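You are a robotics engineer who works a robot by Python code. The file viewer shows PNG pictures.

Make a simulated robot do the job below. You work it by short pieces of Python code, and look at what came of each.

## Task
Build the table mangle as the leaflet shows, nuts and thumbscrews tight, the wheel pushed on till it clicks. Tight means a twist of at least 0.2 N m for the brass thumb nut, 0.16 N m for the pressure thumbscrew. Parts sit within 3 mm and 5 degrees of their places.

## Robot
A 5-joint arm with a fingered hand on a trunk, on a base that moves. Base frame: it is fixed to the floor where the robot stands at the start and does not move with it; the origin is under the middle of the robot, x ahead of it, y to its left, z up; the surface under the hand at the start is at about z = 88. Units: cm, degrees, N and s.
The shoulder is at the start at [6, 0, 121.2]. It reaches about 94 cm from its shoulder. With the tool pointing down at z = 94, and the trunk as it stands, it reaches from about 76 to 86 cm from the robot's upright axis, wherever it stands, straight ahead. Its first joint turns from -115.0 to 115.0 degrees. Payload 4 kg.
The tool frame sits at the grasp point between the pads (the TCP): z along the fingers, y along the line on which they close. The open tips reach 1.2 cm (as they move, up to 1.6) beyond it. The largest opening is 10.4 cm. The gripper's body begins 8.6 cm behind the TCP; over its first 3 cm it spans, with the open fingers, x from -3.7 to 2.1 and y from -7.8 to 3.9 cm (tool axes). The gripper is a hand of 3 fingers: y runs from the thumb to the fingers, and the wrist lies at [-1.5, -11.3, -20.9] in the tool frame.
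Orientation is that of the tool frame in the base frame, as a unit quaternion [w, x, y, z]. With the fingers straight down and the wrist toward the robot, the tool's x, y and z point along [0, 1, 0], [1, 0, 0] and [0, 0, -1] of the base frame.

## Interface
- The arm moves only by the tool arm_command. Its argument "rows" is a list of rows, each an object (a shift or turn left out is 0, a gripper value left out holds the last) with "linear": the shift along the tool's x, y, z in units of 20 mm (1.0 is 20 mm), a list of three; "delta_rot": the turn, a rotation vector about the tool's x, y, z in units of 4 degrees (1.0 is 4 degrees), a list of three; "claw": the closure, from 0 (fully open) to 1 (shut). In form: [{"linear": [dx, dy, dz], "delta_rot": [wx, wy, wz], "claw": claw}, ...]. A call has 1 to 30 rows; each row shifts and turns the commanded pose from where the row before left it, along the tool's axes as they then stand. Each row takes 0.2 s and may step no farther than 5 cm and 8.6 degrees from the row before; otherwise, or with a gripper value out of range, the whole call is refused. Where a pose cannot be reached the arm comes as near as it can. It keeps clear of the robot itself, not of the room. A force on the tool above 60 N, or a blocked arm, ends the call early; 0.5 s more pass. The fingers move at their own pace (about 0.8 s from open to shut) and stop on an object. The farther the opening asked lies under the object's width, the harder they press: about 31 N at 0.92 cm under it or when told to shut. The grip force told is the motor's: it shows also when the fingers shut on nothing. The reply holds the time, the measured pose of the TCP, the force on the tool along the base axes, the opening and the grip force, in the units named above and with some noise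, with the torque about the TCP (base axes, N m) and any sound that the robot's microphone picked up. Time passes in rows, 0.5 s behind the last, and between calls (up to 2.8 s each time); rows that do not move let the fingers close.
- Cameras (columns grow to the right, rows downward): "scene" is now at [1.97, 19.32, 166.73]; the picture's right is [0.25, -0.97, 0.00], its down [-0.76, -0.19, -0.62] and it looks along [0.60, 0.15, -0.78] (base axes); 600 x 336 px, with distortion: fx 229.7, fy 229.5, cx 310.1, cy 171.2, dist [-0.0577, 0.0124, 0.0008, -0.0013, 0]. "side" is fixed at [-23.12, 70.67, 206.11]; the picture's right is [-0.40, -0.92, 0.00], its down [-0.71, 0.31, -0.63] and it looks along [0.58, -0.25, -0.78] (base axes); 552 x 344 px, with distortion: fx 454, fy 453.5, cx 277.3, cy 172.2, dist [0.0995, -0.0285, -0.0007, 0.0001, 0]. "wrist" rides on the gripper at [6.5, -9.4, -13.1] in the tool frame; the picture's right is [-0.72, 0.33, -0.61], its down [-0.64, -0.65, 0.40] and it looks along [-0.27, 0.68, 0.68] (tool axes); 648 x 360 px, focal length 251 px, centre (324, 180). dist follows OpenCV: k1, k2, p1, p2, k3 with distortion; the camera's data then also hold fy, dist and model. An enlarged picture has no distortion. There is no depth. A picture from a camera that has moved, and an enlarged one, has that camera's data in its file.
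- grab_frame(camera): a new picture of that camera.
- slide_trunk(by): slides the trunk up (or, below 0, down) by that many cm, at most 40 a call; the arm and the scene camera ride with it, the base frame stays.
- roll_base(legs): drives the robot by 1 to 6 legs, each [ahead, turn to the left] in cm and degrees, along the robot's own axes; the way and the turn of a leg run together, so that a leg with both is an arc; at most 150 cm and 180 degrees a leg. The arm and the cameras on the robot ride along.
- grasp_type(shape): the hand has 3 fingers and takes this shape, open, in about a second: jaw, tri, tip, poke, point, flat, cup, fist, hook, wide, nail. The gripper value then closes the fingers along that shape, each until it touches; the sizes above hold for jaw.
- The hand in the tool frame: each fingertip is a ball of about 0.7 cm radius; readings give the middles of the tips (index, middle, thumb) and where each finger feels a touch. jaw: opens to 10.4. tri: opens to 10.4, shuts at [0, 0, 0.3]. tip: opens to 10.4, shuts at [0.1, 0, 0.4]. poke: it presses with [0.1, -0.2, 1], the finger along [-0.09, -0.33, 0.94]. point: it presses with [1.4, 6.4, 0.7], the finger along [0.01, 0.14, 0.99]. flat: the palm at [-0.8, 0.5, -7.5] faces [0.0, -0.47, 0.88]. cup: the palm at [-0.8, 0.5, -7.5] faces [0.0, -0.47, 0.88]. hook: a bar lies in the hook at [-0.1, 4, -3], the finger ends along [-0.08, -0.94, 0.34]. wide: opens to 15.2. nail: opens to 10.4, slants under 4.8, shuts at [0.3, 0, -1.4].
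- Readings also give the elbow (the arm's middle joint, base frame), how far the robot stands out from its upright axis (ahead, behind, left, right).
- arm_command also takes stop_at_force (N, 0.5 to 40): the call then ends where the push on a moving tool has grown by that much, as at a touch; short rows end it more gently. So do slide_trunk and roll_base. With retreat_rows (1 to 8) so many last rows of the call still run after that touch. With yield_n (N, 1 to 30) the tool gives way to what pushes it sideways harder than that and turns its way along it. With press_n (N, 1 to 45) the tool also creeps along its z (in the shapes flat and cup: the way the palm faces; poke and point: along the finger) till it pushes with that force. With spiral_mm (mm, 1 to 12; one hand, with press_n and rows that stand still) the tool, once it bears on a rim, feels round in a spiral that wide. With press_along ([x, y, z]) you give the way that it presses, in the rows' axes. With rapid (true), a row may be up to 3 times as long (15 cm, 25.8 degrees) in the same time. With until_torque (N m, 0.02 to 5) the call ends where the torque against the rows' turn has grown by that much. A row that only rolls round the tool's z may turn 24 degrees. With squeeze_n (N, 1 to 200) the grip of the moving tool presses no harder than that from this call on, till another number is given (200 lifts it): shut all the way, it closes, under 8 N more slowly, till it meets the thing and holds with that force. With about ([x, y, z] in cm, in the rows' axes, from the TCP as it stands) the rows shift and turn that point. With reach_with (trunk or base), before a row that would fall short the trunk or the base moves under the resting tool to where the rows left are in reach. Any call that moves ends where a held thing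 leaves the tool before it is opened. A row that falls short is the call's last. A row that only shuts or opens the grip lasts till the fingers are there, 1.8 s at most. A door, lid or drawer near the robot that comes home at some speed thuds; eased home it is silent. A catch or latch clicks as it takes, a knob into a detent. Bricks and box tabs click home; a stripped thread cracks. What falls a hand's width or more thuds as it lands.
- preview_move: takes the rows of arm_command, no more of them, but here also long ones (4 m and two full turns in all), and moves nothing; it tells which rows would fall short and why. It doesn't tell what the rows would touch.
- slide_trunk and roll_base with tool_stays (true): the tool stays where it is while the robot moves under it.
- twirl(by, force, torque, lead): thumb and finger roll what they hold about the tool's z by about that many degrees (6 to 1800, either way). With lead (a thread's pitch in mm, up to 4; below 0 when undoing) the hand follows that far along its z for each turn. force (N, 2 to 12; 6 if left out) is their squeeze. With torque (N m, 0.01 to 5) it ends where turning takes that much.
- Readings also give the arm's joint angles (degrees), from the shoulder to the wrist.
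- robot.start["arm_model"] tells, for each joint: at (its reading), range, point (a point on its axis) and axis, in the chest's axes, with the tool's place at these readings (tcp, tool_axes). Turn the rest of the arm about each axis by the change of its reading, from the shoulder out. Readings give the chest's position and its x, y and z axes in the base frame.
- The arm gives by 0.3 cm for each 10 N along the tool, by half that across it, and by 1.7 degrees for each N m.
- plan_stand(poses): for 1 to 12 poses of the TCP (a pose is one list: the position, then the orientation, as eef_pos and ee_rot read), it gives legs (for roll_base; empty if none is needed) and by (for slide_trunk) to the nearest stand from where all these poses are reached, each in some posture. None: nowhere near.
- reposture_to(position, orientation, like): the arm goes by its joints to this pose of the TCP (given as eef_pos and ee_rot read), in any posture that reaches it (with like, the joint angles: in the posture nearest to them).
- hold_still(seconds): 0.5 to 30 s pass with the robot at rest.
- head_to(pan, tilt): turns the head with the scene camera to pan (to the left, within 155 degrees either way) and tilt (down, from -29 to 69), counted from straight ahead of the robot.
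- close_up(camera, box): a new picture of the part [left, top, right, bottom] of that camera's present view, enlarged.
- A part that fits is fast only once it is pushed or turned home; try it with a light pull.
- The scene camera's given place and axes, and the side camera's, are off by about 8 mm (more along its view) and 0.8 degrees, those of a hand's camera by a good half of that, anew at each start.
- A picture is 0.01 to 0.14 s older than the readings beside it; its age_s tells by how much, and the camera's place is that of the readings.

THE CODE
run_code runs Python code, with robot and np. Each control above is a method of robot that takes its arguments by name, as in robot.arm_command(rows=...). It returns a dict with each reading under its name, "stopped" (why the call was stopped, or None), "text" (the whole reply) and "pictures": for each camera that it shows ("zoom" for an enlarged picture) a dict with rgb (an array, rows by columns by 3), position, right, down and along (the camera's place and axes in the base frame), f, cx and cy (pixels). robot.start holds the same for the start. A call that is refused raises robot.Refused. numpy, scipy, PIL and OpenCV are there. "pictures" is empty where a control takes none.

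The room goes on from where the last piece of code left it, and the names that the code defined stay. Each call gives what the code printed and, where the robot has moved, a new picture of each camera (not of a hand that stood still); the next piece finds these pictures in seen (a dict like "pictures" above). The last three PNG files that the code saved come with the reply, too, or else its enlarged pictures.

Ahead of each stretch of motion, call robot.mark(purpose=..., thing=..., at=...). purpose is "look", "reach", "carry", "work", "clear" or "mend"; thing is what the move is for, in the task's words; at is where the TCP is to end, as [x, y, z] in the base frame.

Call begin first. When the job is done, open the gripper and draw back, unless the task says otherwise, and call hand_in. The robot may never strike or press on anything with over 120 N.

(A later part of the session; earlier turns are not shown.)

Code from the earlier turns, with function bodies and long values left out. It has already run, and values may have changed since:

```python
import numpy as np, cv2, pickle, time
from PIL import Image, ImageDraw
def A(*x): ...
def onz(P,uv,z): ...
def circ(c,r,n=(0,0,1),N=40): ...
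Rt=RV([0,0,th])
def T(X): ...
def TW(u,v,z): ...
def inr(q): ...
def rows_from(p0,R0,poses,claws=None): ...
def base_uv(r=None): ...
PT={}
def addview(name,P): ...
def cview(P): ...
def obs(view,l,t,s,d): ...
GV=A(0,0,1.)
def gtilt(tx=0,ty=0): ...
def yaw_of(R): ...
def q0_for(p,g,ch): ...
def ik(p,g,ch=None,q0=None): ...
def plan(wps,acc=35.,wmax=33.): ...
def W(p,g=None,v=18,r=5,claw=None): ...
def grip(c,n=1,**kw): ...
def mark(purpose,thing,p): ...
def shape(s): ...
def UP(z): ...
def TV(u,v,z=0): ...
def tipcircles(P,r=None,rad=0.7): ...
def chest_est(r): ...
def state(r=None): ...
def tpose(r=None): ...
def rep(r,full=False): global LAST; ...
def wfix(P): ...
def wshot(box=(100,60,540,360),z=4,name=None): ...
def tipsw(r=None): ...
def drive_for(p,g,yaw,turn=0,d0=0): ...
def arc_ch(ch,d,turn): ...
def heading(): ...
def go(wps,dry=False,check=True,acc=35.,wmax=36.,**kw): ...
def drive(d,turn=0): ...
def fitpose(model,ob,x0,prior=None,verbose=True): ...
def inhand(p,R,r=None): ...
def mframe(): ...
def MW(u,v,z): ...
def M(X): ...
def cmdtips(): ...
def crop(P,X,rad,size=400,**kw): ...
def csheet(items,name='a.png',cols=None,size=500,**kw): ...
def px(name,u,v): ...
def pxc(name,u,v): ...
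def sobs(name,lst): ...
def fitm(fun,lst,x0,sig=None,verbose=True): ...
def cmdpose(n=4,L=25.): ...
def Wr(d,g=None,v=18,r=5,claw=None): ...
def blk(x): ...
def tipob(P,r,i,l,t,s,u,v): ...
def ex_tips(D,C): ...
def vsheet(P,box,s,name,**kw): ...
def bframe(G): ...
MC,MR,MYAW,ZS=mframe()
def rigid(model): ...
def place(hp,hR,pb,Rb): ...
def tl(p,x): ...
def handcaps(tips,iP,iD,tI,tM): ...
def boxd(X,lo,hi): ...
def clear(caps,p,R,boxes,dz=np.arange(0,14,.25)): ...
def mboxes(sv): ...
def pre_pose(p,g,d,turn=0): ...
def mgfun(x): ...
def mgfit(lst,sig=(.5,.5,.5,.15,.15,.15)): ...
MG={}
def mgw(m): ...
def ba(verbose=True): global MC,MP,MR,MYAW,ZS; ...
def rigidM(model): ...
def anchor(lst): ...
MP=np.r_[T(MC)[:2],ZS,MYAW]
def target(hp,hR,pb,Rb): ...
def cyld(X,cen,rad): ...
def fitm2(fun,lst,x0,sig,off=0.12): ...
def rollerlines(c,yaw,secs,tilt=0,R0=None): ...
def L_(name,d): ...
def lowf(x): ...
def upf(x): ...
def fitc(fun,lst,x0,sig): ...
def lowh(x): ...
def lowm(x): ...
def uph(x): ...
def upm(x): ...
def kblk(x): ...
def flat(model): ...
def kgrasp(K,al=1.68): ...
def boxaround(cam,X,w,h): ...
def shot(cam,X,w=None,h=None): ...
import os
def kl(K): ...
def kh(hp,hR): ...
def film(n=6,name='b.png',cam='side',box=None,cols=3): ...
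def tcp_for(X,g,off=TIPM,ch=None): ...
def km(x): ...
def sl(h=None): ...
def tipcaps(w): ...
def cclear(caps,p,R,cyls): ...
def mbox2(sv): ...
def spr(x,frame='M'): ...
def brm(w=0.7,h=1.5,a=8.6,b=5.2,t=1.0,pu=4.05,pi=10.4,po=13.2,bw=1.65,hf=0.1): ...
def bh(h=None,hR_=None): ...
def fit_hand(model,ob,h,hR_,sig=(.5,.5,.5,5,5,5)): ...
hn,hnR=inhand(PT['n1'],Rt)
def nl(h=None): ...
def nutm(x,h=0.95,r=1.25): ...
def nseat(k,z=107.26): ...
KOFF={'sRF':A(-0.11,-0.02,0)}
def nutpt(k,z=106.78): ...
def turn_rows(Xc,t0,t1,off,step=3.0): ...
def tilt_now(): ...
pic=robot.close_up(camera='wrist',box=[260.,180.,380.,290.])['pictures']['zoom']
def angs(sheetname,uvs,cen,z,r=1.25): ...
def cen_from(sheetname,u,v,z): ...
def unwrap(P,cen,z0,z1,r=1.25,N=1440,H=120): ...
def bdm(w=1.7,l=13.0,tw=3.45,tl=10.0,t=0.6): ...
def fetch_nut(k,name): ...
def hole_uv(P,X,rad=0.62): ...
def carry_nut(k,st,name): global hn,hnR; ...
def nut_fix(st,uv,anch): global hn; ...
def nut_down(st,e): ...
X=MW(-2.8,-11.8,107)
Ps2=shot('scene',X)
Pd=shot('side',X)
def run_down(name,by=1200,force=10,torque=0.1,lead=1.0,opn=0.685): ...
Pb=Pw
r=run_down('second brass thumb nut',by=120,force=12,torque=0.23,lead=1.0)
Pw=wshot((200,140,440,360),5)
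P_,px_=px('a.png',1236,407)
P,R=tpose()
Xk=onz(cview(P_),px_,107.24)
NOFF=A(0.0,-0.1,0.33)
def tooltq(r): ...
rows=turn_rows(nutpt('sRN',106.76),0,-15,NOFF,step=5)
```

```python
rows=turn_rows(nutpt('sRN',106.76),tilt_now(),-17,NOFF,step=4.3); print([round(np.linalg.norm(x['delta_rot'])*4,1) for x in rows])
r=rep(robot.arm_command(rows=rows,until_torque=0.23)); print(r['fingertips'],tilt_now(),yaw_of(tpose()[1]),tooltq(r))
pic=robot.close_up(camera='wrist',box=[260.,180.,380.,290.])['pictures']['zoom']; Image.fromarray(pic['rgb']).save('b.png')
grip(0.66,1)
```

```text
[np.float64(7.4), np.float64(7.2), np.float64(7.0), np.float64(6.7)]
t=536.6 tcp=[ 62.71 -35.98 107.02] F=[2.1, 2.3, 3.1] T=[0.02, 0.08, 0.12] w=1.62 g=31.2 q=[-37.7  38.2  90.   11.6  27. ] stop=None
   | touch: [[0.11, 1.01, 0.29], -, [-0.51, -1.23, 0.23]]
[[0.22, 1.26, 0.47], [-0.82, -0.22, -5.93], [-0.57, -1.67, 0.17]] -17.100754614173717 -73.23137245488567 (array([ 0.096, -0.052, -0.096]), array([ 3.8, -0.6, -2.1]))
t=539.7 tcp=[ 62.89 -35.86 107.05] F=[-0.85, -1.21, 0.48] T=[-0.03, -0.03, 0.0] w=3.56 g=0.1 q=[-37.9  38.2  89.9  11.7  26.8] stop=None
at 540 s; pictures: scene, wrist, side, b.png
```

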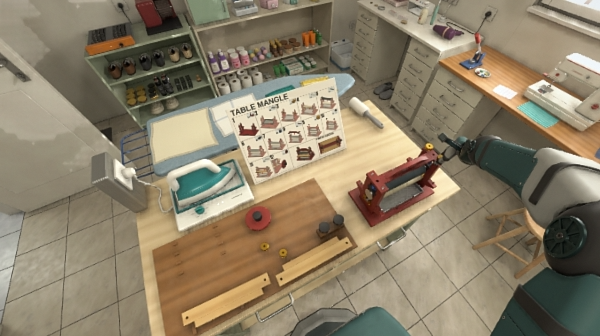

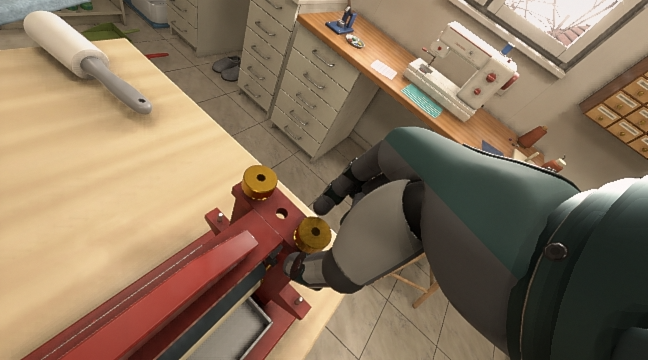

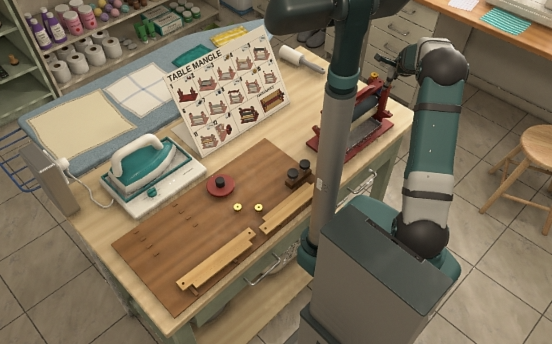

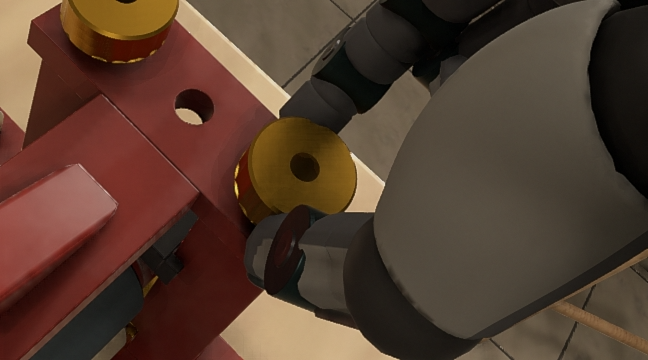

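```python
NOFF=A(0.06,-0.07,0.33)
Pw=fetch_nut('n3','third brass thumb nut')
```

```text
t=545.4 tcp=[64.35 21.77 90.27] F=[0.3, -0.4, 0.2] T=[0.02, 0.02, -0.02] w=3.29 g=0.1 q=[-95.9  38.8 130.2 -25.9   0. ] stop=None
   err [ 0.01 -0.02  0.12] yaw 6.2 g [-0.     0.002  1.   ]
nut in tool [ 0.082 -0.077 -0.065]
at 545 s; pictures: scene, wrist, side, a.png
```

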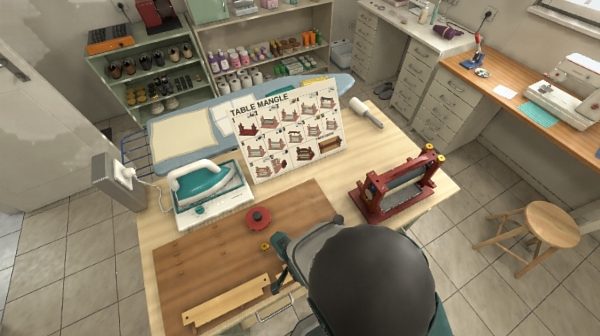

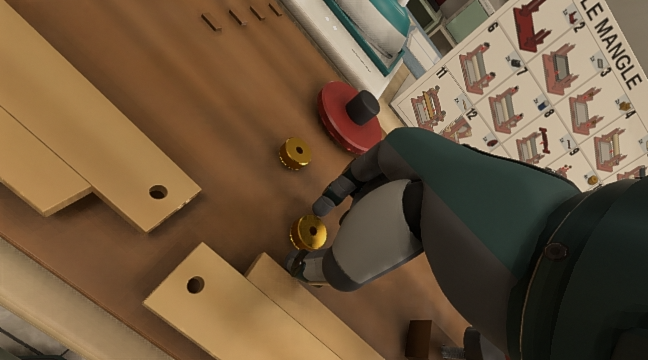

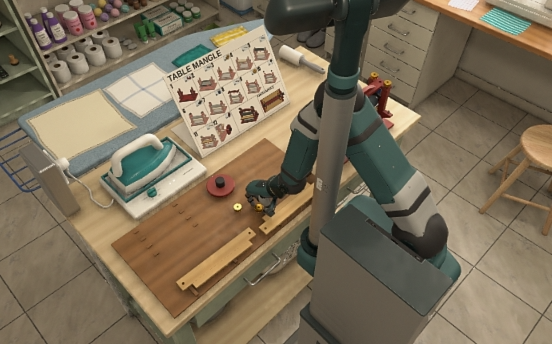

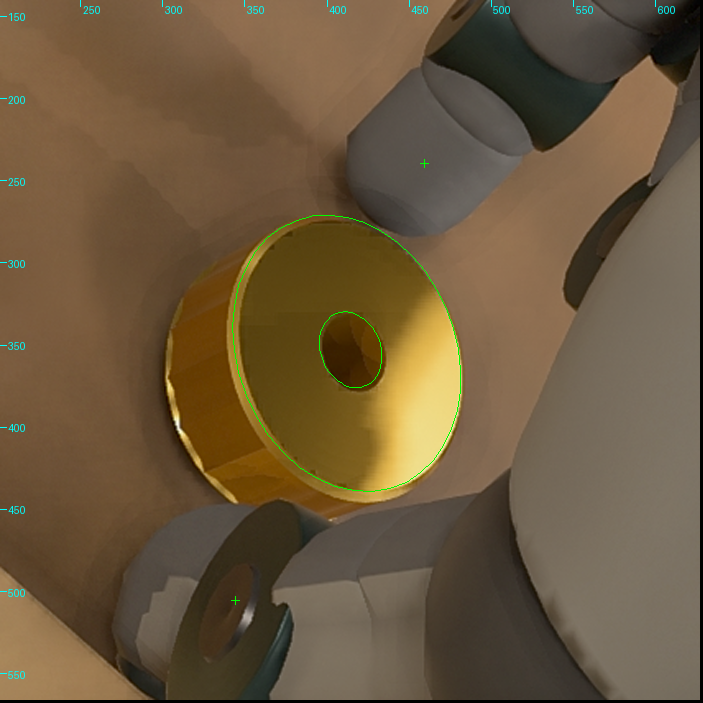

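```python
def carry_nut(k,st,name,dz=0):
    global hn,hnR
    if dz: go([Wr(UP(dz),v=2,claw=0.72)],squeeze_n=12)
    grip(1.0,1,squeeze_n=12)
    hn,hnR=inhand(PT[k],Rt); hn[1]=-0.09; print(hn)
    pH=tcp_for(nutpt(st,108.8),GV,hn); P0=cmdpose()[0]
    mark('carry',name,pH-UP(1.2))
    mid=T(P0)*0.55+T(pH)*0.45
    go([W(P0+UP(9),v=16,r=7),W(TW(mid[0],max(mid[1],-3),111.5),v=23,r=9),W(pH+UP(3),v=23,r=2.5),W(pH,v=6)])
    X=nutpt(st,107.2)
    Pw=wshot((160,120,440,360),4.5); Ps2=shot('scene',X); Pd=shot('side',X); D=mgw(MP)
    csheet([(Pw,X,7)],'a.png',size=1000,gamma=0.65,lines=nl()[:2],pts=[D[k] for k in D if k[0] in 'sdt' and k[1]!='b'])
    csheet([(Ps2,X,4.2),(Pd,X,4.2)],'b.png',cols=2,size=500,gamma=0.65,lines=nl()[:2],pts=[D[k] for k in D if k[0] in 'sd' and k[1]!='b'])
    return Pw
KOFF['sLF']=A(-0.07,0,0)
Pw=carry_nut('n3','sLF','third brass thumb nut',dz=-0.1)
```

```text
t=546.1 tcp=[64.32 21.68 90.15] F=[-0.7, 0.4, -0.7] T=[-0.02, 0.0, 0.01] w=2.89 g=6.7 q=[-95.8  39.  130.2 -26.1  -0.1] stop=None
   | touch: [[0.11, 1.3, 0.31], -, [0.02, -1.1, 0.21]]
   err [-0.04 -0.05  0.01] yaw 6.18 g [0.001 0.002 1.   ]
t=546.8 tcp=[64.33 21.68 90.15] F=[-0.23, -0.12, 0.0] T=[0.01, -0.02, 0.0] w=2.46 g=12.3 q=[-95.8  39.  130.2 -26.1  -0.1] stop=None
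   | touch: [[0.12, 1.27, 0.33], -, [0.05, -1.11, 0.18]]
[ 0.17  -0.09  -0.181]
t=550.3 tcp=[ 68.62 -12.58 108.68] F=[0.0, 0.3, -1.0] T=[-0.02, -0.02, -0.03] w=2.3 g=11.8 q=[-58.9  23.6 108.9  10.5   0. ] stop=None
   | touch: [[0.09, 1.23, 0.28], -, [0.02, -1.05, 0.2]]
   err [-0.08 -0.    0.06] yaw -30.8 g [0. 0. 1.]
at 550 s; pictures: scene, wrist, side, a.png, b.png
```

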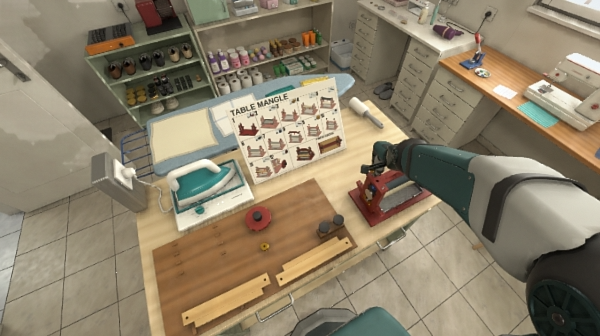

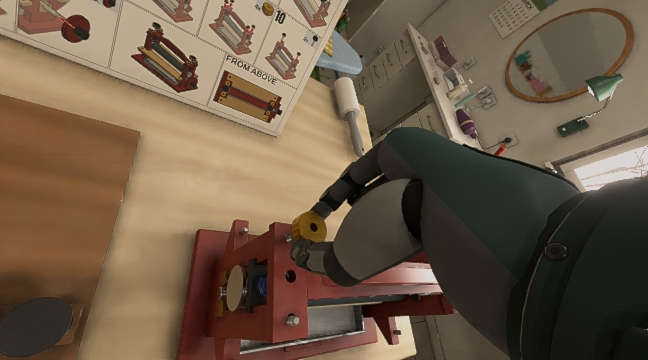

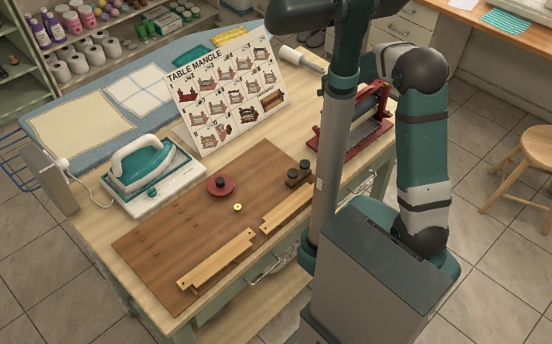

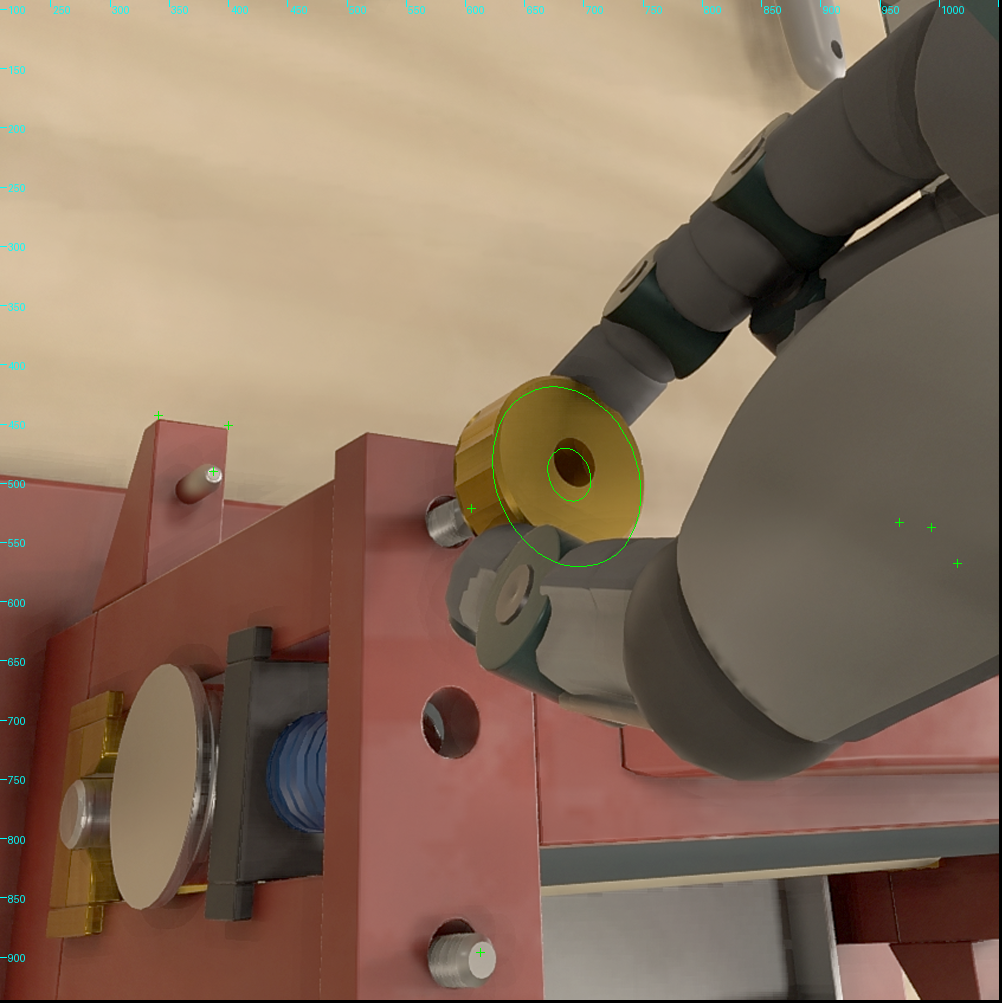

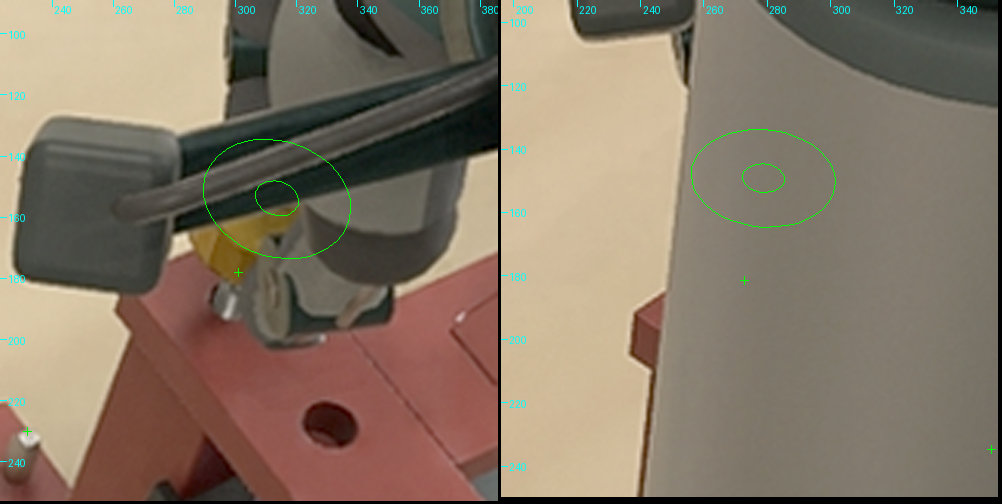

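```python
e=nut_fix('sLF',(574,463),[('a.png','sLN',482,959),('a.png','dLF',214,475),('a.png','sp_LF',447,523),('a.png','tLFl',159,420),('a.png','tLFr',228,429)])
t=nut_down('sLF',e)
if t[2]<107.75:
    r=run_down('third brass thumb nut')
X=MW(2.8,11.8,107)
Pw=wshot((200,140,440,360),5)
csheet([(Pw,X,3.0)],'a.png',size=700,gamma=0.65,lines=[circ(nutpt('sLF',107.24),1.2),circ(nutpt('sLF',107.24),.33)])
```

```text
anchor wrist shift(M) [ 0.06  0.01 -0.04] [0.03 0.01 0.01] res [ 0.2 -0.3  0.2 -0.1 -1.   1.   0.2 -0.6  0.3 -0.3]
hn [ 0.173  0.096 -0.181] KOFF [-0.07 -0.01  0.  ] offset [ 0.08 -0.08  0.  ]
t=552.3 tcp=[ 68.65 -12.5  107.49] F=[0.0, 0.3, 2.2] T=[-0.03, -0.01, 0.01] w=2.33 g=12.2 q=[-59.   24.8 109.4   8.8   0. ] stop=stopped in row 7: the force on the tool changed by as much as was asked; the commanded pose now lies on the row's line, as far along as the tool got
   | touch: [[-0.04, 1.22, 0.29], -, [0.0, -1.26, 0.18]]
   | stopped in row 7: the force on the tool changed by as much as was asked; the commanded pose now lies on the row's line, as far along as the tool got
   err [0.02 0.06 0.51] yaw -30.7 g [ 0. -0.  1.]
nut top [  2.91  11.8  107.67]
t=598.0 tcp=[ 68.58 -12.55 107.17] F=[0.2, 1.4, -0.3] T=[0.01, -0.06, 0.02] w=3.28 g=0.1 q=[-58.9  25.1 109.5   8.5   0. ] stop=the twist at the wrist rose to the torque asked for
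   | fingers rolled: 897.0
   | strokes: 23
   | stopped: the twist at the wrist rose to the torque asked for
[  2.6   11.64 107.17] [[-0.05, 2.02, 0.23], [-0.99, -0.29, -5.09], [0.01, -2.15, 0.33]]
at 599 s; pictures: scene, wrist, side, a.png
```

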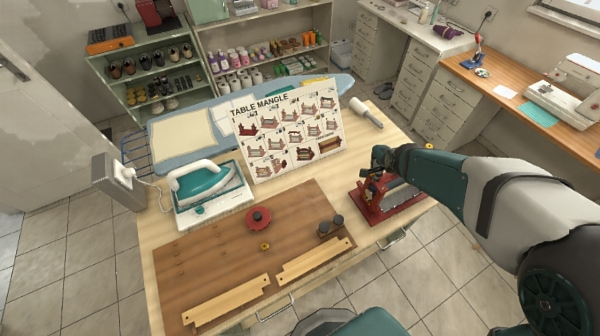

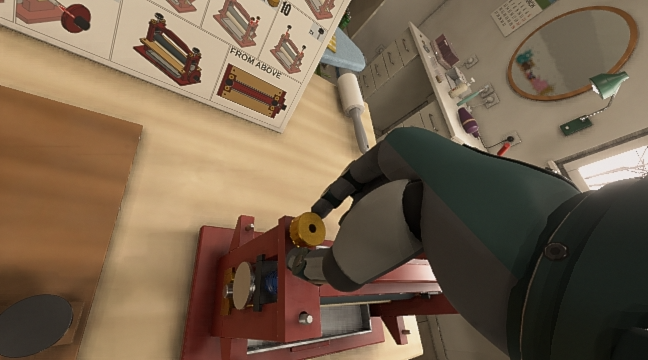

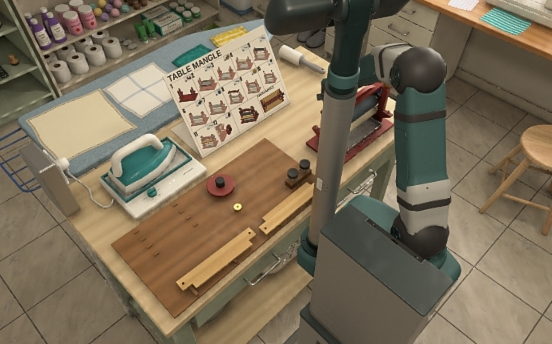

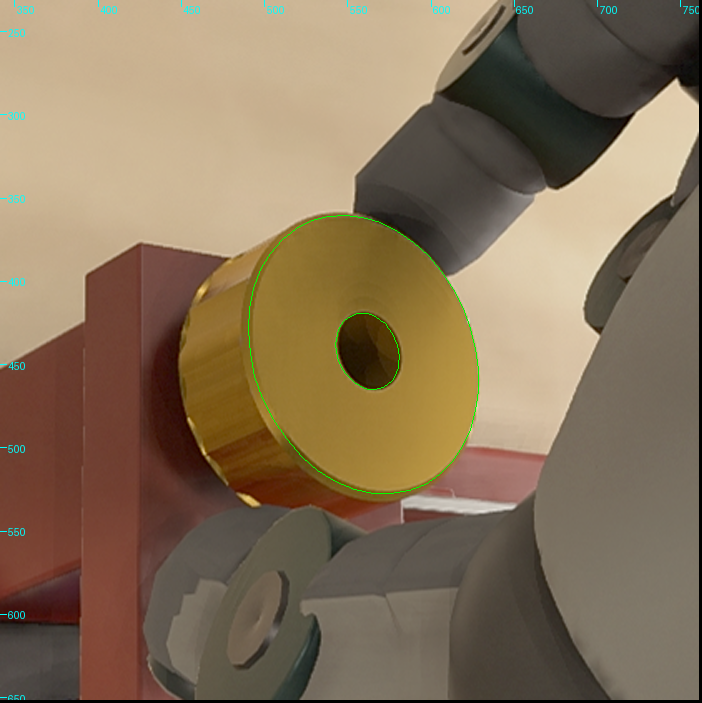

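```python
Pw=fetch_nut('n2','fourth brass thumb nut'); os.rename('a.png','c.png')
P,R=tpose(); hh=R.T@(PT['n2']-P)
if np.hypot(hh[0]-0.06,hh[1]+0.07)<0.2:
    KOFF['sLN']=A(-0.07,0,0)
    Pw=carry_nut('n2','sLN','fourth brass thumb nut',dz=(-0.1 if hh[2]>-0.1 else 0))
```

```text
t=603.3 tcp=[69.13 26.26 90.4 ] F=[0.3, -0.1, -0.4] T=[0.01, -0.01, 0.04] w=3.21 g=0.1 q=[-100.3   42.1  119.9  -19.1    0.2] stop=None
   err [ 0.09 -0.13  0.26] yaw 10.44 g [-0.002 -0.001  1.   ]
nut in tool [ 0.201 -0.137  0.066]
t=603.9 tcp=[69.06 26.25 90.25] F=[-1.1, -0.6, 0.2] T=[-0.01, 0.02, -0.01] w=3.04 g=0.0 q=[-100.3   42.3  119.9  -19.2    0.2] stop=None
   err [ 0.07 -0.04  0.03] yaw 10.44 g [-0.002  0.     1.   ]
t=605.2 tcp=[69.06 26.25 90.25] F=[-0.02, -0.19, 0.22] T=[0.01, -0.04, 0.01] w=1.81 g=12.5 q=[-100.3   42.3  119.9  -19.2    0.2] stop=None
   | touch: [[0.06, 1.07, 0.39], -, [0.04, -1.24, 0.32]]
[ 0.2   -0.09  -0.088]
t=608.8 tcp=[ 63.06 -12.55 108.67] F=[-1.5, -0.6, -0.6] T=[0.03, 0.03, 0.03] w=1.81 g=11.9 q=[-55.8  17.1 119.    6.8   0.2] stop=None
   | touch: [[0.04, 1.19, 0.37], -, [-0.02, -1.19, 0.25]]
   err [-0.01 -0.05 -0.04] yaw -34.06 g [-0.002 -0.002  1.   ]
at 609 s; pictures: scene, wrist, side, c.png, a.png, b.png
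```

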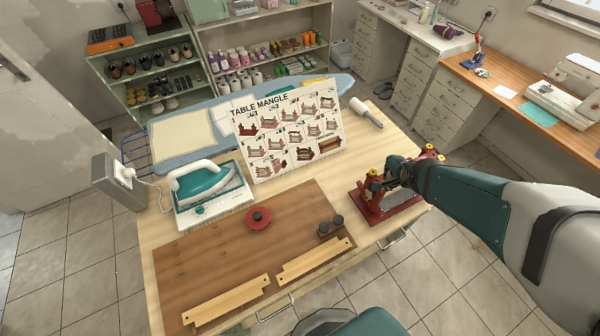

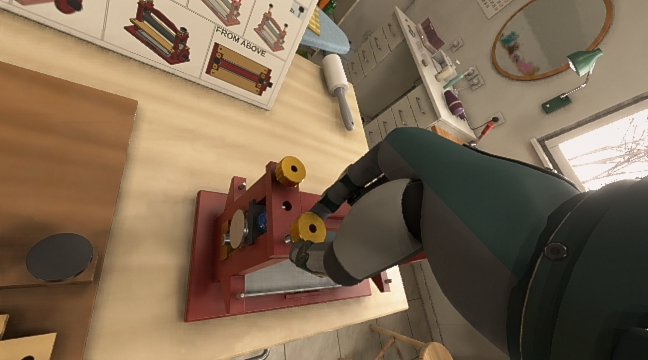

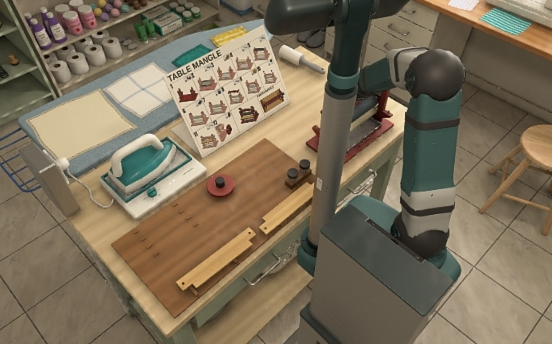

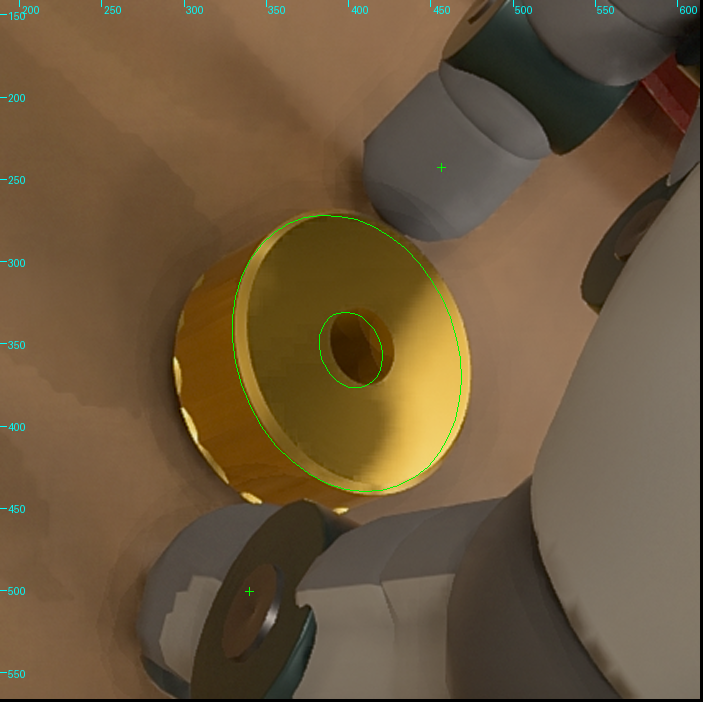

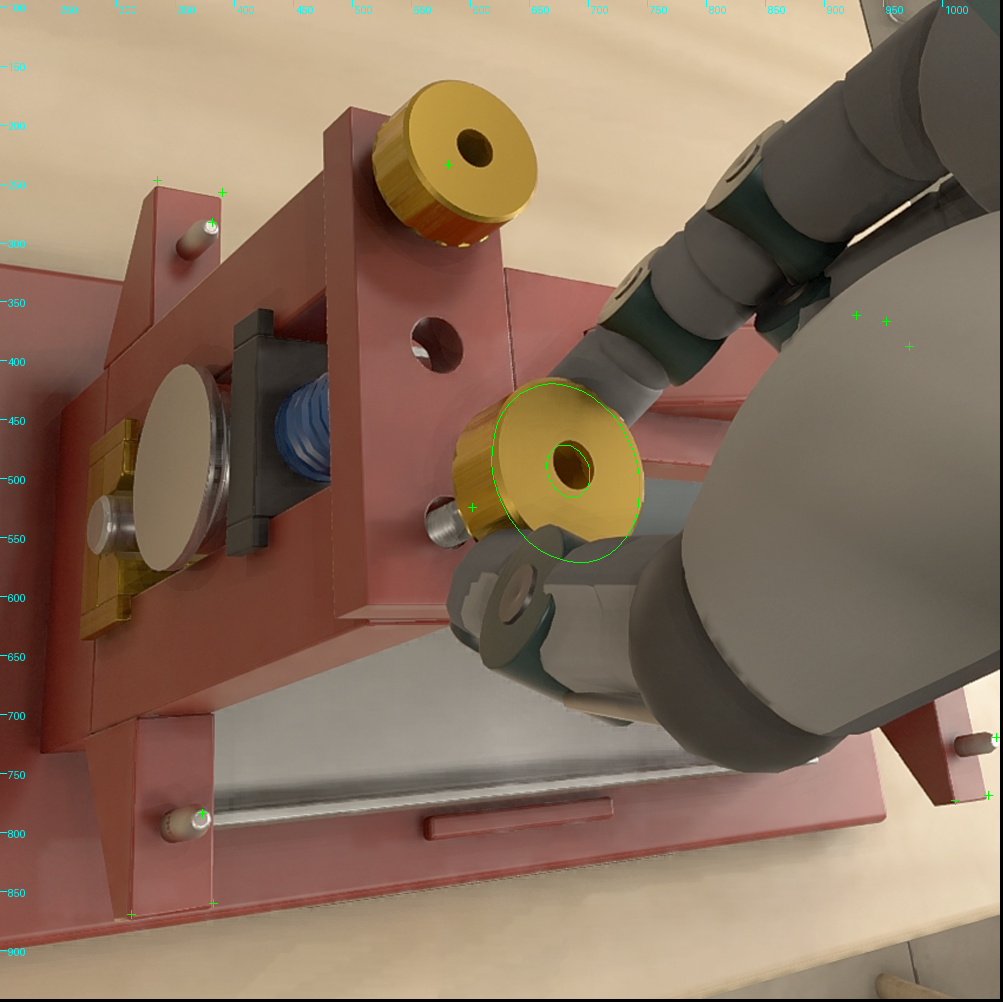

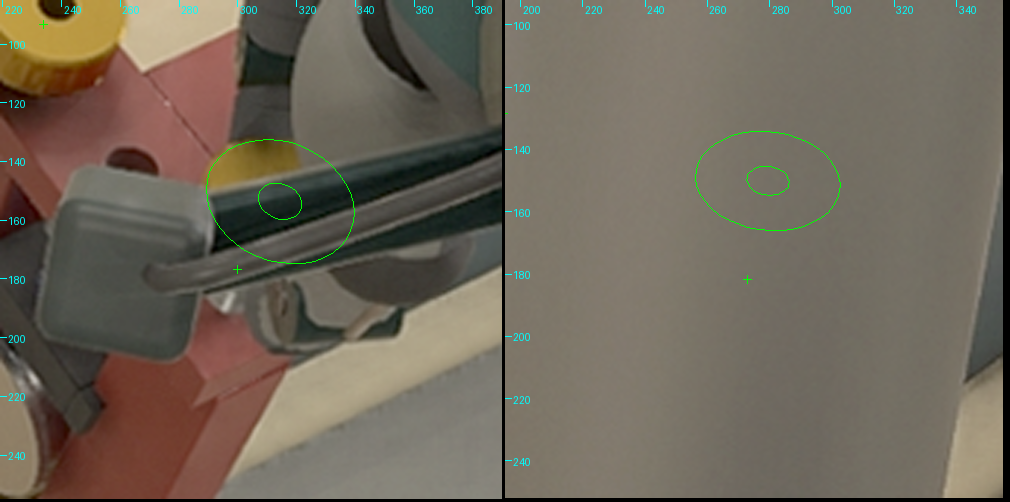

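```python
hn[2]=-0.16
e=nut_fix('sLN',(573,465),[('a.png','ntLF',475,147),('a.png','dLF',211,228),('a.png','dLN',202,819),('a.png','sp_LN',445,522),('a.png','tLFl',157,186),('a.png','tLFr',221,196),('a.png','tLNl',131,918),('a.png','tLNr',212,907),('a.png','dRN',995,741)])
t=nut_down('sLN',e)
if t[2]<107.75:
    r=run_down('fourth brass thumb nut')
X=MW(-2.8,11.8,107)
Pw=wshot((200,140,440,360),5)
csheet([(Pw,X,3.0)],'a.png',size=700,gamma=0.65,lines=[circ(nutpt('sLN',107.24),1.2),circ(nutpt('sLN',107.24),.33)])
```

```text
anchor wrist shift(M) [0.04 0.02 0.01] [0.06 0.03 0.01] res [-0.2  0.1  0.2 -0.7  0.1 -0.4 -0.7  1.1  0.1 -0.7  0.3 -0.  -0.   0.1  0.3  0.   0.2 -0.3]
hn [ 0.207 -0.022 -0.16 ] KOFF [-0.06  0.   -0.  ] offset [ 0.04 -0.08  0.  ]
t=610.8 tcp=[ 63.08 -12.46 107.5 ] F=[-1.3, -1.1, 1.4] T=[-0.01, -0.04, 0.0] w=1.75 g=12.2 q=[-55.9  18.4 119.6   4.8   0.2] stop=stopped in row 7: the force on the tool changed by as much as was asked; the commanded pose now lies on the row's line, as far along as the tool got
   | touch: [[0.11, 1.04, 0.46], -, [0.06, -1.2, 0.31]]
   | stopped in row 7: the force on the tool changed by as much as was asked; the commanded pose now lies on the row's line, as far along as the tool got
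   err [ 0.   -0.02  0.42] yaw -33.96 g [-0.002 -0.004  1.   ]
nut top [ -2.74  11.81 107.66]
t=652.7 tcp=[ 63.11 -12.45 107.19] F=[-0.4, 0.8, 0.2] T=[-0.01, 0.0, -0.02] w=2.76 g=0.1 q=[-55.9  18.8 119.6   4.5   0.2] stop=the twist at the wrist rose to the torque asked for
   | fingers rolled: 877.0
   | strokes: 21
   | stopped: the twist at the wrist rose to the torque asked for
[ -2.87  11.64 107.19] [[0.01, 2.0, 0.45], [-0.8, -0.26, -5.06], [0.12, -2.25, 0.22]]
at 654 s; pictures: scene, wrist, side, a.png
```

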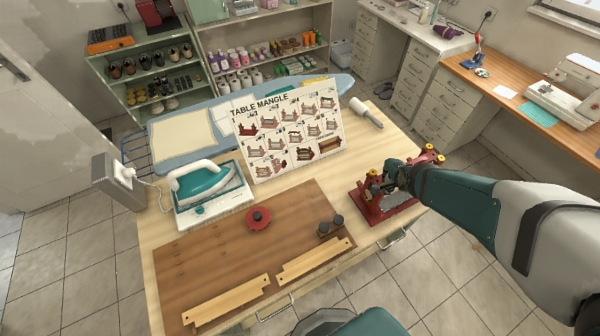

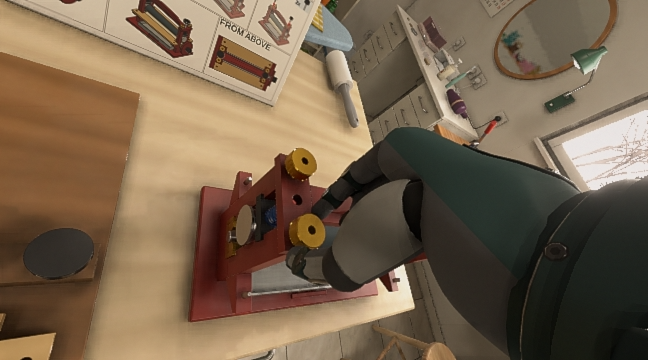

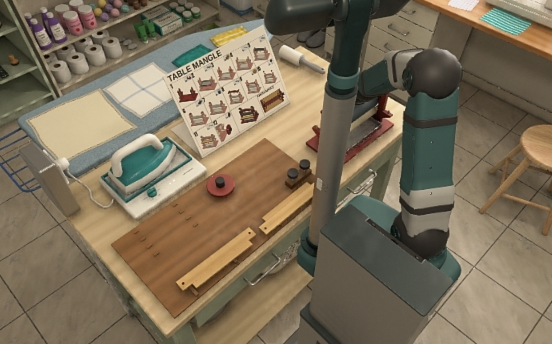

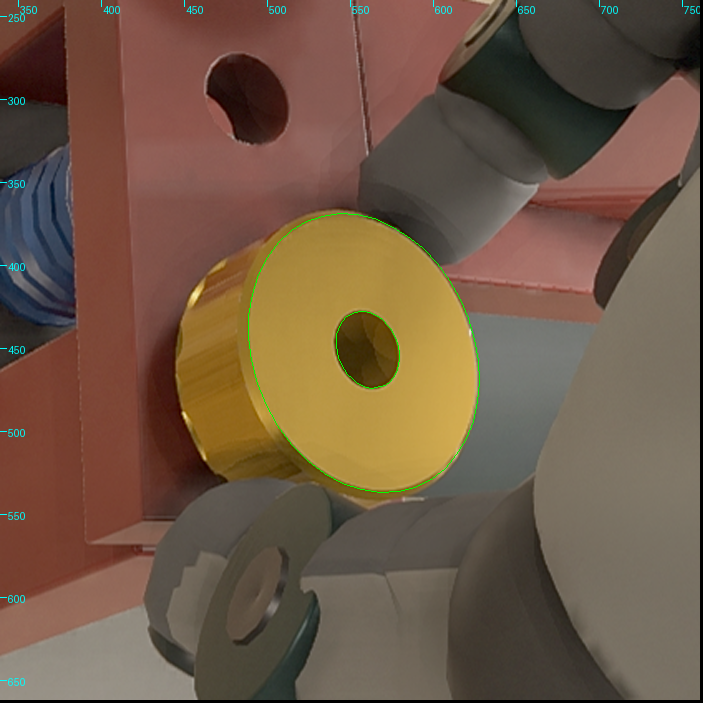

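```python
JOFF=A(-0.02,0.03,0.36); T0=7
pJ=tcp_for(nutpt('sLN',106.76),gtilt(0,T0),JOFF)
mark('reach','near-left brass thumb nut',pJ)
go([W(cmdpose()[0]+UP(1.6),v=8,r=0.8),W(pJ+UP(2.7),gtilt(0,T0),v=8)])
shape('jaw')
go([W(pJ+UP(1.7),v=1.6,r=0.4,claw=0.63),W(pJ,v=4)],squeeze_n=200)
print(LAST['fingertips'])
Pw=wshot((200,140,440,360),5)
csheet([(Pw,X,3.2)],'a.png',size=800,gamma=0.65,lines=[circ(nutpt('sLN',107.24),1.2),circ(nutpt('sLN',107.24),.33)],pts=list(tipsw()))
P,R=tpose(); print(R.T@(nutpt('sLN',106.76)-P))
```

```text
t=655.2 tcp=[ 63.13 -12.27 109.96] F=[0.5, 0.0, 1.4] T=[-0.01, -0.02, -0.03] w=2.85 g=0.1 q=[-56.9  15.6 118.4   8.6 -11.4] stop=None
   err [ 0.01 -0.05  0.14] yaw -23.71 g [0.12  0.003 0.993]
t=656.1 tcp=[ 63.16 -12.18 110.  ] F=[0.3, 0.7, 0.2] T=[-0.01, 0.02, 0.0] w=9.19 g=0.1 q=[-57.   15.5 118.5   8.5 -11.4] stop=None
   tips [[0.5, 5.68, 0.3], [-1.06, 5.22, 0.36], [0.2, -5.65, 0.26]]
t=658.2 tcp=[ 63.1  -12.15 107.17] F=[-0.6, 0.4, 0.6] T=[0.01, -0.03, 0.01] w=3.82 g=0.1 q=[-57.   18.6 119.8   4.1 -11.4] stop=None
   err [-0.02  0.07  0.06] yaw -23.61 g [0.12  0.001 0.993]
[[0.58, 2.43, 0.4], [-1.1, 2.48, 0.29], [0.01, -2.6, 0.29]]
[-0.068  0.078  0.426]
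at 658 s; pictures: scene, wrist, side, a.png
```

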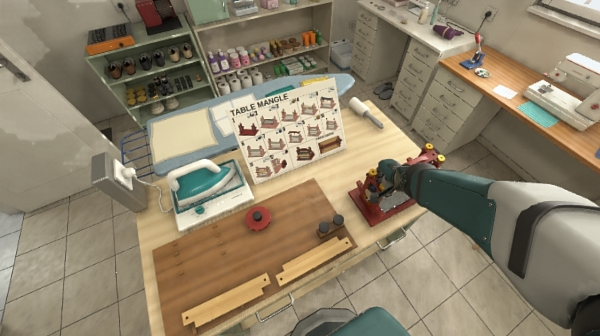

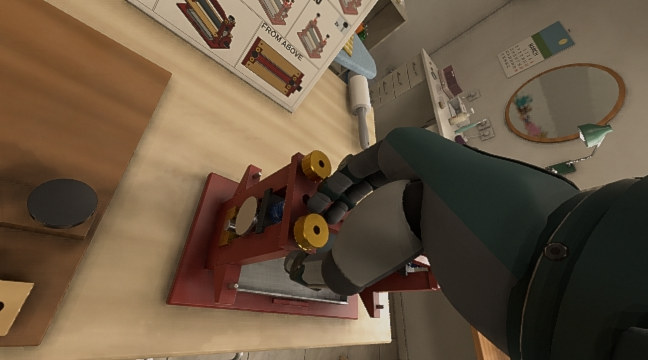

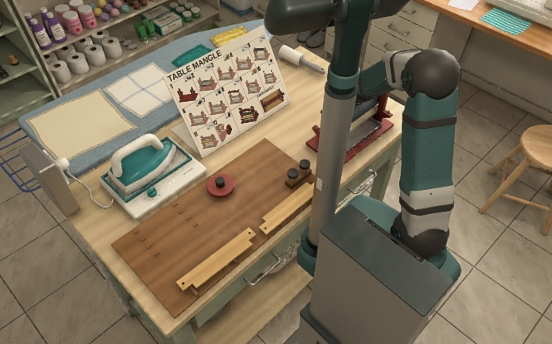

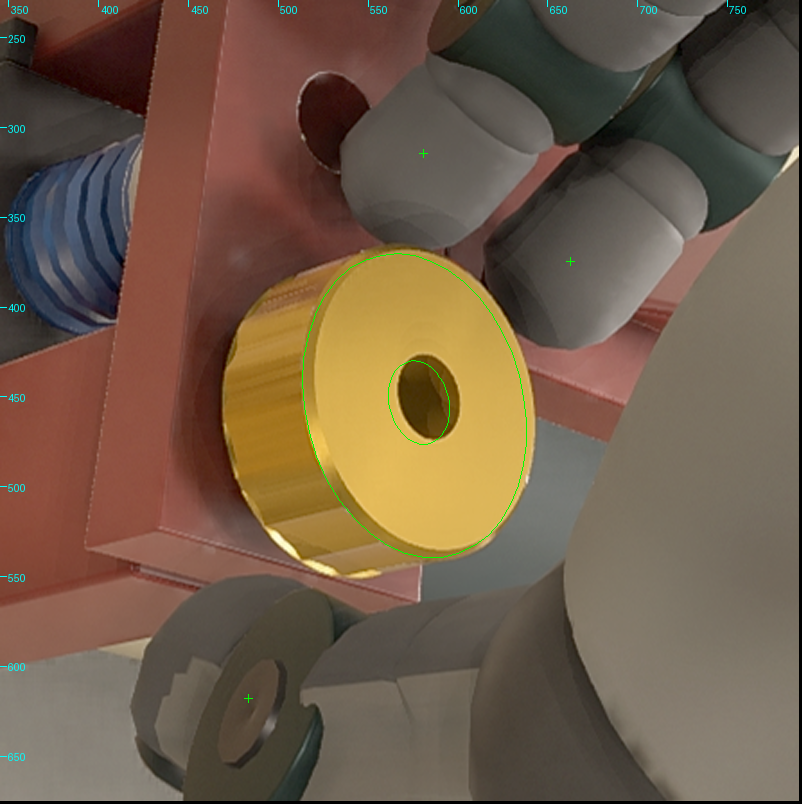

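```python
def twist(r,Xc):
    P=tpose()[0]; F=A(r.get('mean force') or r['wrist_force']); return round(float(r['ft_torque'][2]+np.cross((P-Xc)/100,F)[2]),3)
Xc=nutpt('sLN',106.76)
mark('work','near-left brass thumb nut',pJ)
grip(1.0,1,squeeze_n=200); print(LAST['fingertips'],tooltq(LAST),'twist',twist(LAST,Xc))
t_=tilt_now()
for t1 in (3,-1,-5,-9):
    rows=turn_rows(Xc,t_,t1,JOFF,step=2); t_=t1
    r=rep(robot.arm_command(rows=rows)); tw=twist(r,Xc); print('  >>',t1,r['fingertips'],tooltq(r),'twist',tw)
    if tw>0.25: break
pic=robot.close_up(camera='wrist',box=[260.,180.,380.,290.])['pictures']['zoom']; Image.fromarray(pic['rgb']).save('b.png')
grip(0.65,1)
```

```text
t=659.5 tcp=[ 63.04 -12.1  107.12] F=[-0.15, 0.39, 0.25] T=[-0.01, -0.07, -0.01] w=1.46 g=30.2 q=[-57.   18.6 119.9   4.1 -11.3] stop=None
   | touch: [[1.03, 0.73, 0.3], [-1.03, 1.03, 0.31], [0.14, -0.98, 0.0]]
[[1.11, 0.79, 0.27], [-1.15, 1.1, 0.22], [0.14, -1.17, 0.09]] (array([-0.069, -0.006,  0.018]), array([ 2.4, -3.7, -1.1])) twist -0.01
t=661.6 tcp=[ 63.31 -11.29 107.14] F=[1.0, 1.1, 0.4] T=[-0.02, 0.03, 0.08] w=0.28 g=31.5 q=[-57.7  18.4 120.    4.7  -6.8] stop=stopped in row 2: the force on the tool passed its limit at 90 N (the readings are from after the stop); the commanded pose is now the measured one
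   | touch: [-, [-1.35, 1.32, 0.65], -]
   | stops so far: 1, the hardest at 90 N
   | stopped in row 2: the force on the tool passed its limit at 90 N (the readings are from after the stop); the commanded pose is now the measured one
  >> 3 [[0.61, 0.29, 0.31], [-1.4, 1.42, 0.63], [0.52, -0.24, -0.11]] (array([ 0.022, -0.024, -0.082]), array([ 1.2,  0.9, -0.5])) twist 0.068
t=663.2 tcp=[ 63.45 -11.96 107.19] F=[8.4, 15.8, 1.4] T=[0.01, -0.08, 0.19] w=0.2 g=31.0 q=[-56.4  18.8 119.6   4.5   1.7] stop=None
   | touch: [-, [-1.34, 0.89, 0.43], -]
   | stops so far: 1, the hardest at 90 N
  >> -1 [[0.61, 0.68, 0.44], [-1.31, 0.97, 0.45], [0.9, 0.05, -0.19]] (array([-0.072,  0.03 , -0.191]), array([17.4,  4.2, -1.1])) twist 0.186
t=664.8 tcp=[ 63.52 -12.15 107.18] F=[16.1, 12.7, -1.0] T=[0.05, -0.04, 0.11] w=0.0 g=30.9 q=[-55.9  18.7 120.3   3.1   8.5] stop=None
   | touch: [-, [-1.2, 0.78, 0.52], -]
   | stops so far: 1, the hardest at 90 N
  >> -5 [[0.57, 0.33, 0.27], [-1.23, 0.89, 0.37], [0.96, 0.29, -0.11]] (array([-0.01 ,  0.062, -0.111]), array([17.4, 10.6,  2.6])) twist 0.109
t=666.4 tcp=[ 63.66 -12.4  107.27] F=[17.4, 5.2, -0.7] T=[0.0, -0.08, 0.07] w=0.0 g=30.6 q=[-55.4  18.7 120.6   2.3  14.9] stop=None
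   | touch: [[0.71, 0.25, 0.38], [-1.35, 0.24, 0.34], -]
   | stops so far: 1, the hardest at 90 N
  >> -9 [[0.56, 0.26, 0.5], [-1.42, 0.35, 0.44], [1.19, 0.28, -0.16]] (array([-0.06 ,  0.036, -0.08 ]), array([12. , 13.3,  2.7])) twist 0.085
t=669.4 tcp=[ 63.88 -12.56 107.38] F=[5.28, 0.28, 1.21] T=[-0.01, 0.0, 0.01] w=4.08 g=0.0 q=[-55.4  19.  120.2   2.3  14.9] stop=None
   | stops so far: 1, the hardest at 90 N
at 669 s; hardest force stop 90 N; pictures: scene, wrist, side, b.png
```

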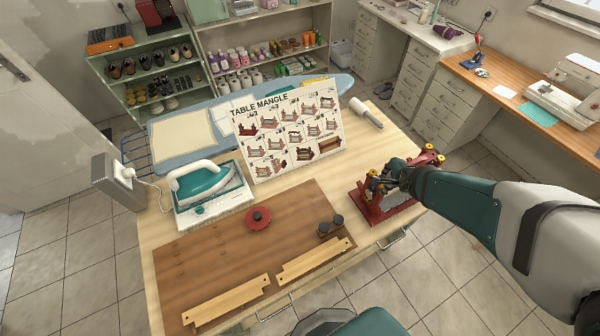

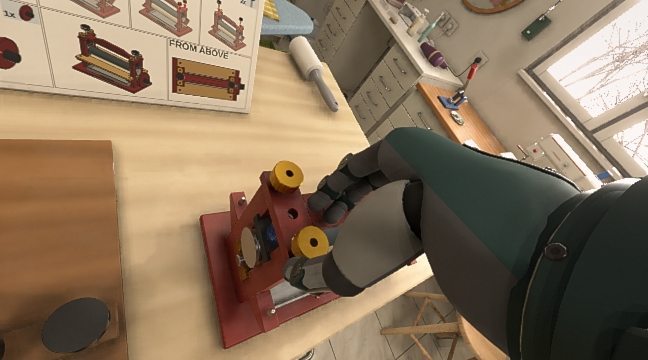

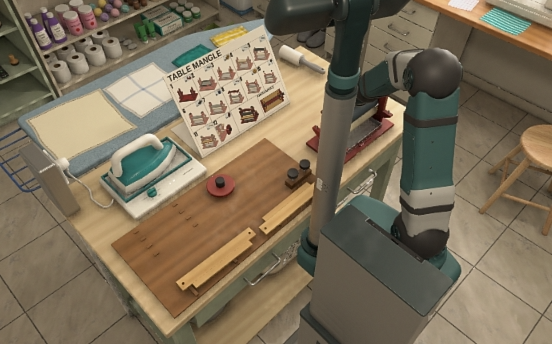

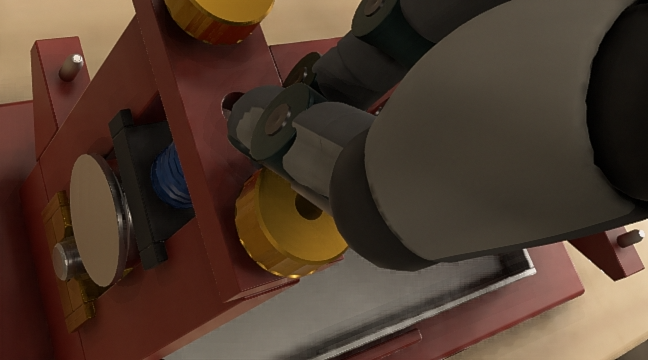

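```python
X=MW(0,11.8,103)
Pd2=shot('side',MW(0,0,100),w=130,h=110); Ps3=shot('scene',MW(0,0,100),w=120,h=90); D=mgw(MP)
ln=rollerlines(MW(0,0,98.5),0,[(13.06,1.87)],R0=MR)+[circ(PT['nt'+k],1.2) for k in ('LF','LN','RF','RN')]
csheet([(Ps3,MW(0,0,100),17),(Pd2,MW(0,0,100),17)],'b.png',cols=2,size=950,gamma=0.7,lines=ln,pts=[D[k] for k in D if k[0] in 'dt'])
Pw=wshot((190,130,400,360),5)
vsheet(Pw,None,1.0,'a.png',gamma=0.7,lines=[circ(nutpt('sLN',107.24),1.2),circ(nutpt('sLF',107.24),1.2)],pts=[D[k] for k in D if k[0] in 'dt'])
print(LAST['text'])
```

```text
t: 669.4
eef_pos: [64.32, 10.17, 107.25]
ee_rot: [-0.039, 0.846, 0.527, 0.07]
wrist_force: [0.4, 0.7, -0.8]
mean force: [5.28, 0.28, 1.21]
ft_torque: [-0.01, 0.0, 0.01]
gripper_width: 4.08
grasp_force: 0.0
shape: jaw
fingertips: [[0.59, 2.54, 0.39], [-1.06, 2.57, 0.41], [-0.21, -2.98, 0.26]]
joint angles: [-55.4, 19.0, 0.0, 120.2, 0.0, 2.3, 14.9]
elbow: [26.75, 17.07, 152.17]
joints allow a turn about the tool's z of: [0.0, 0.0]
trunk travel left (down, up): [-72.5, 26.5]
robot x, y, heading: [10.64, 26.27, -69.9]
stands out: [40.3, 28.6, 49.2, 32.6]
chest position: [10.3, 26.52, 121.11]
chest axes: [[0.3483, -0.9374, 0.0002], [0.9374, 0.3483, -0.0001], [0.0, 0.0002, 1.0]]
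head pan, tilt: [62.0, 55.0]
stops so far: 1, the hardest at 90 N
at 677 s; pictures: b.png, a.png
```

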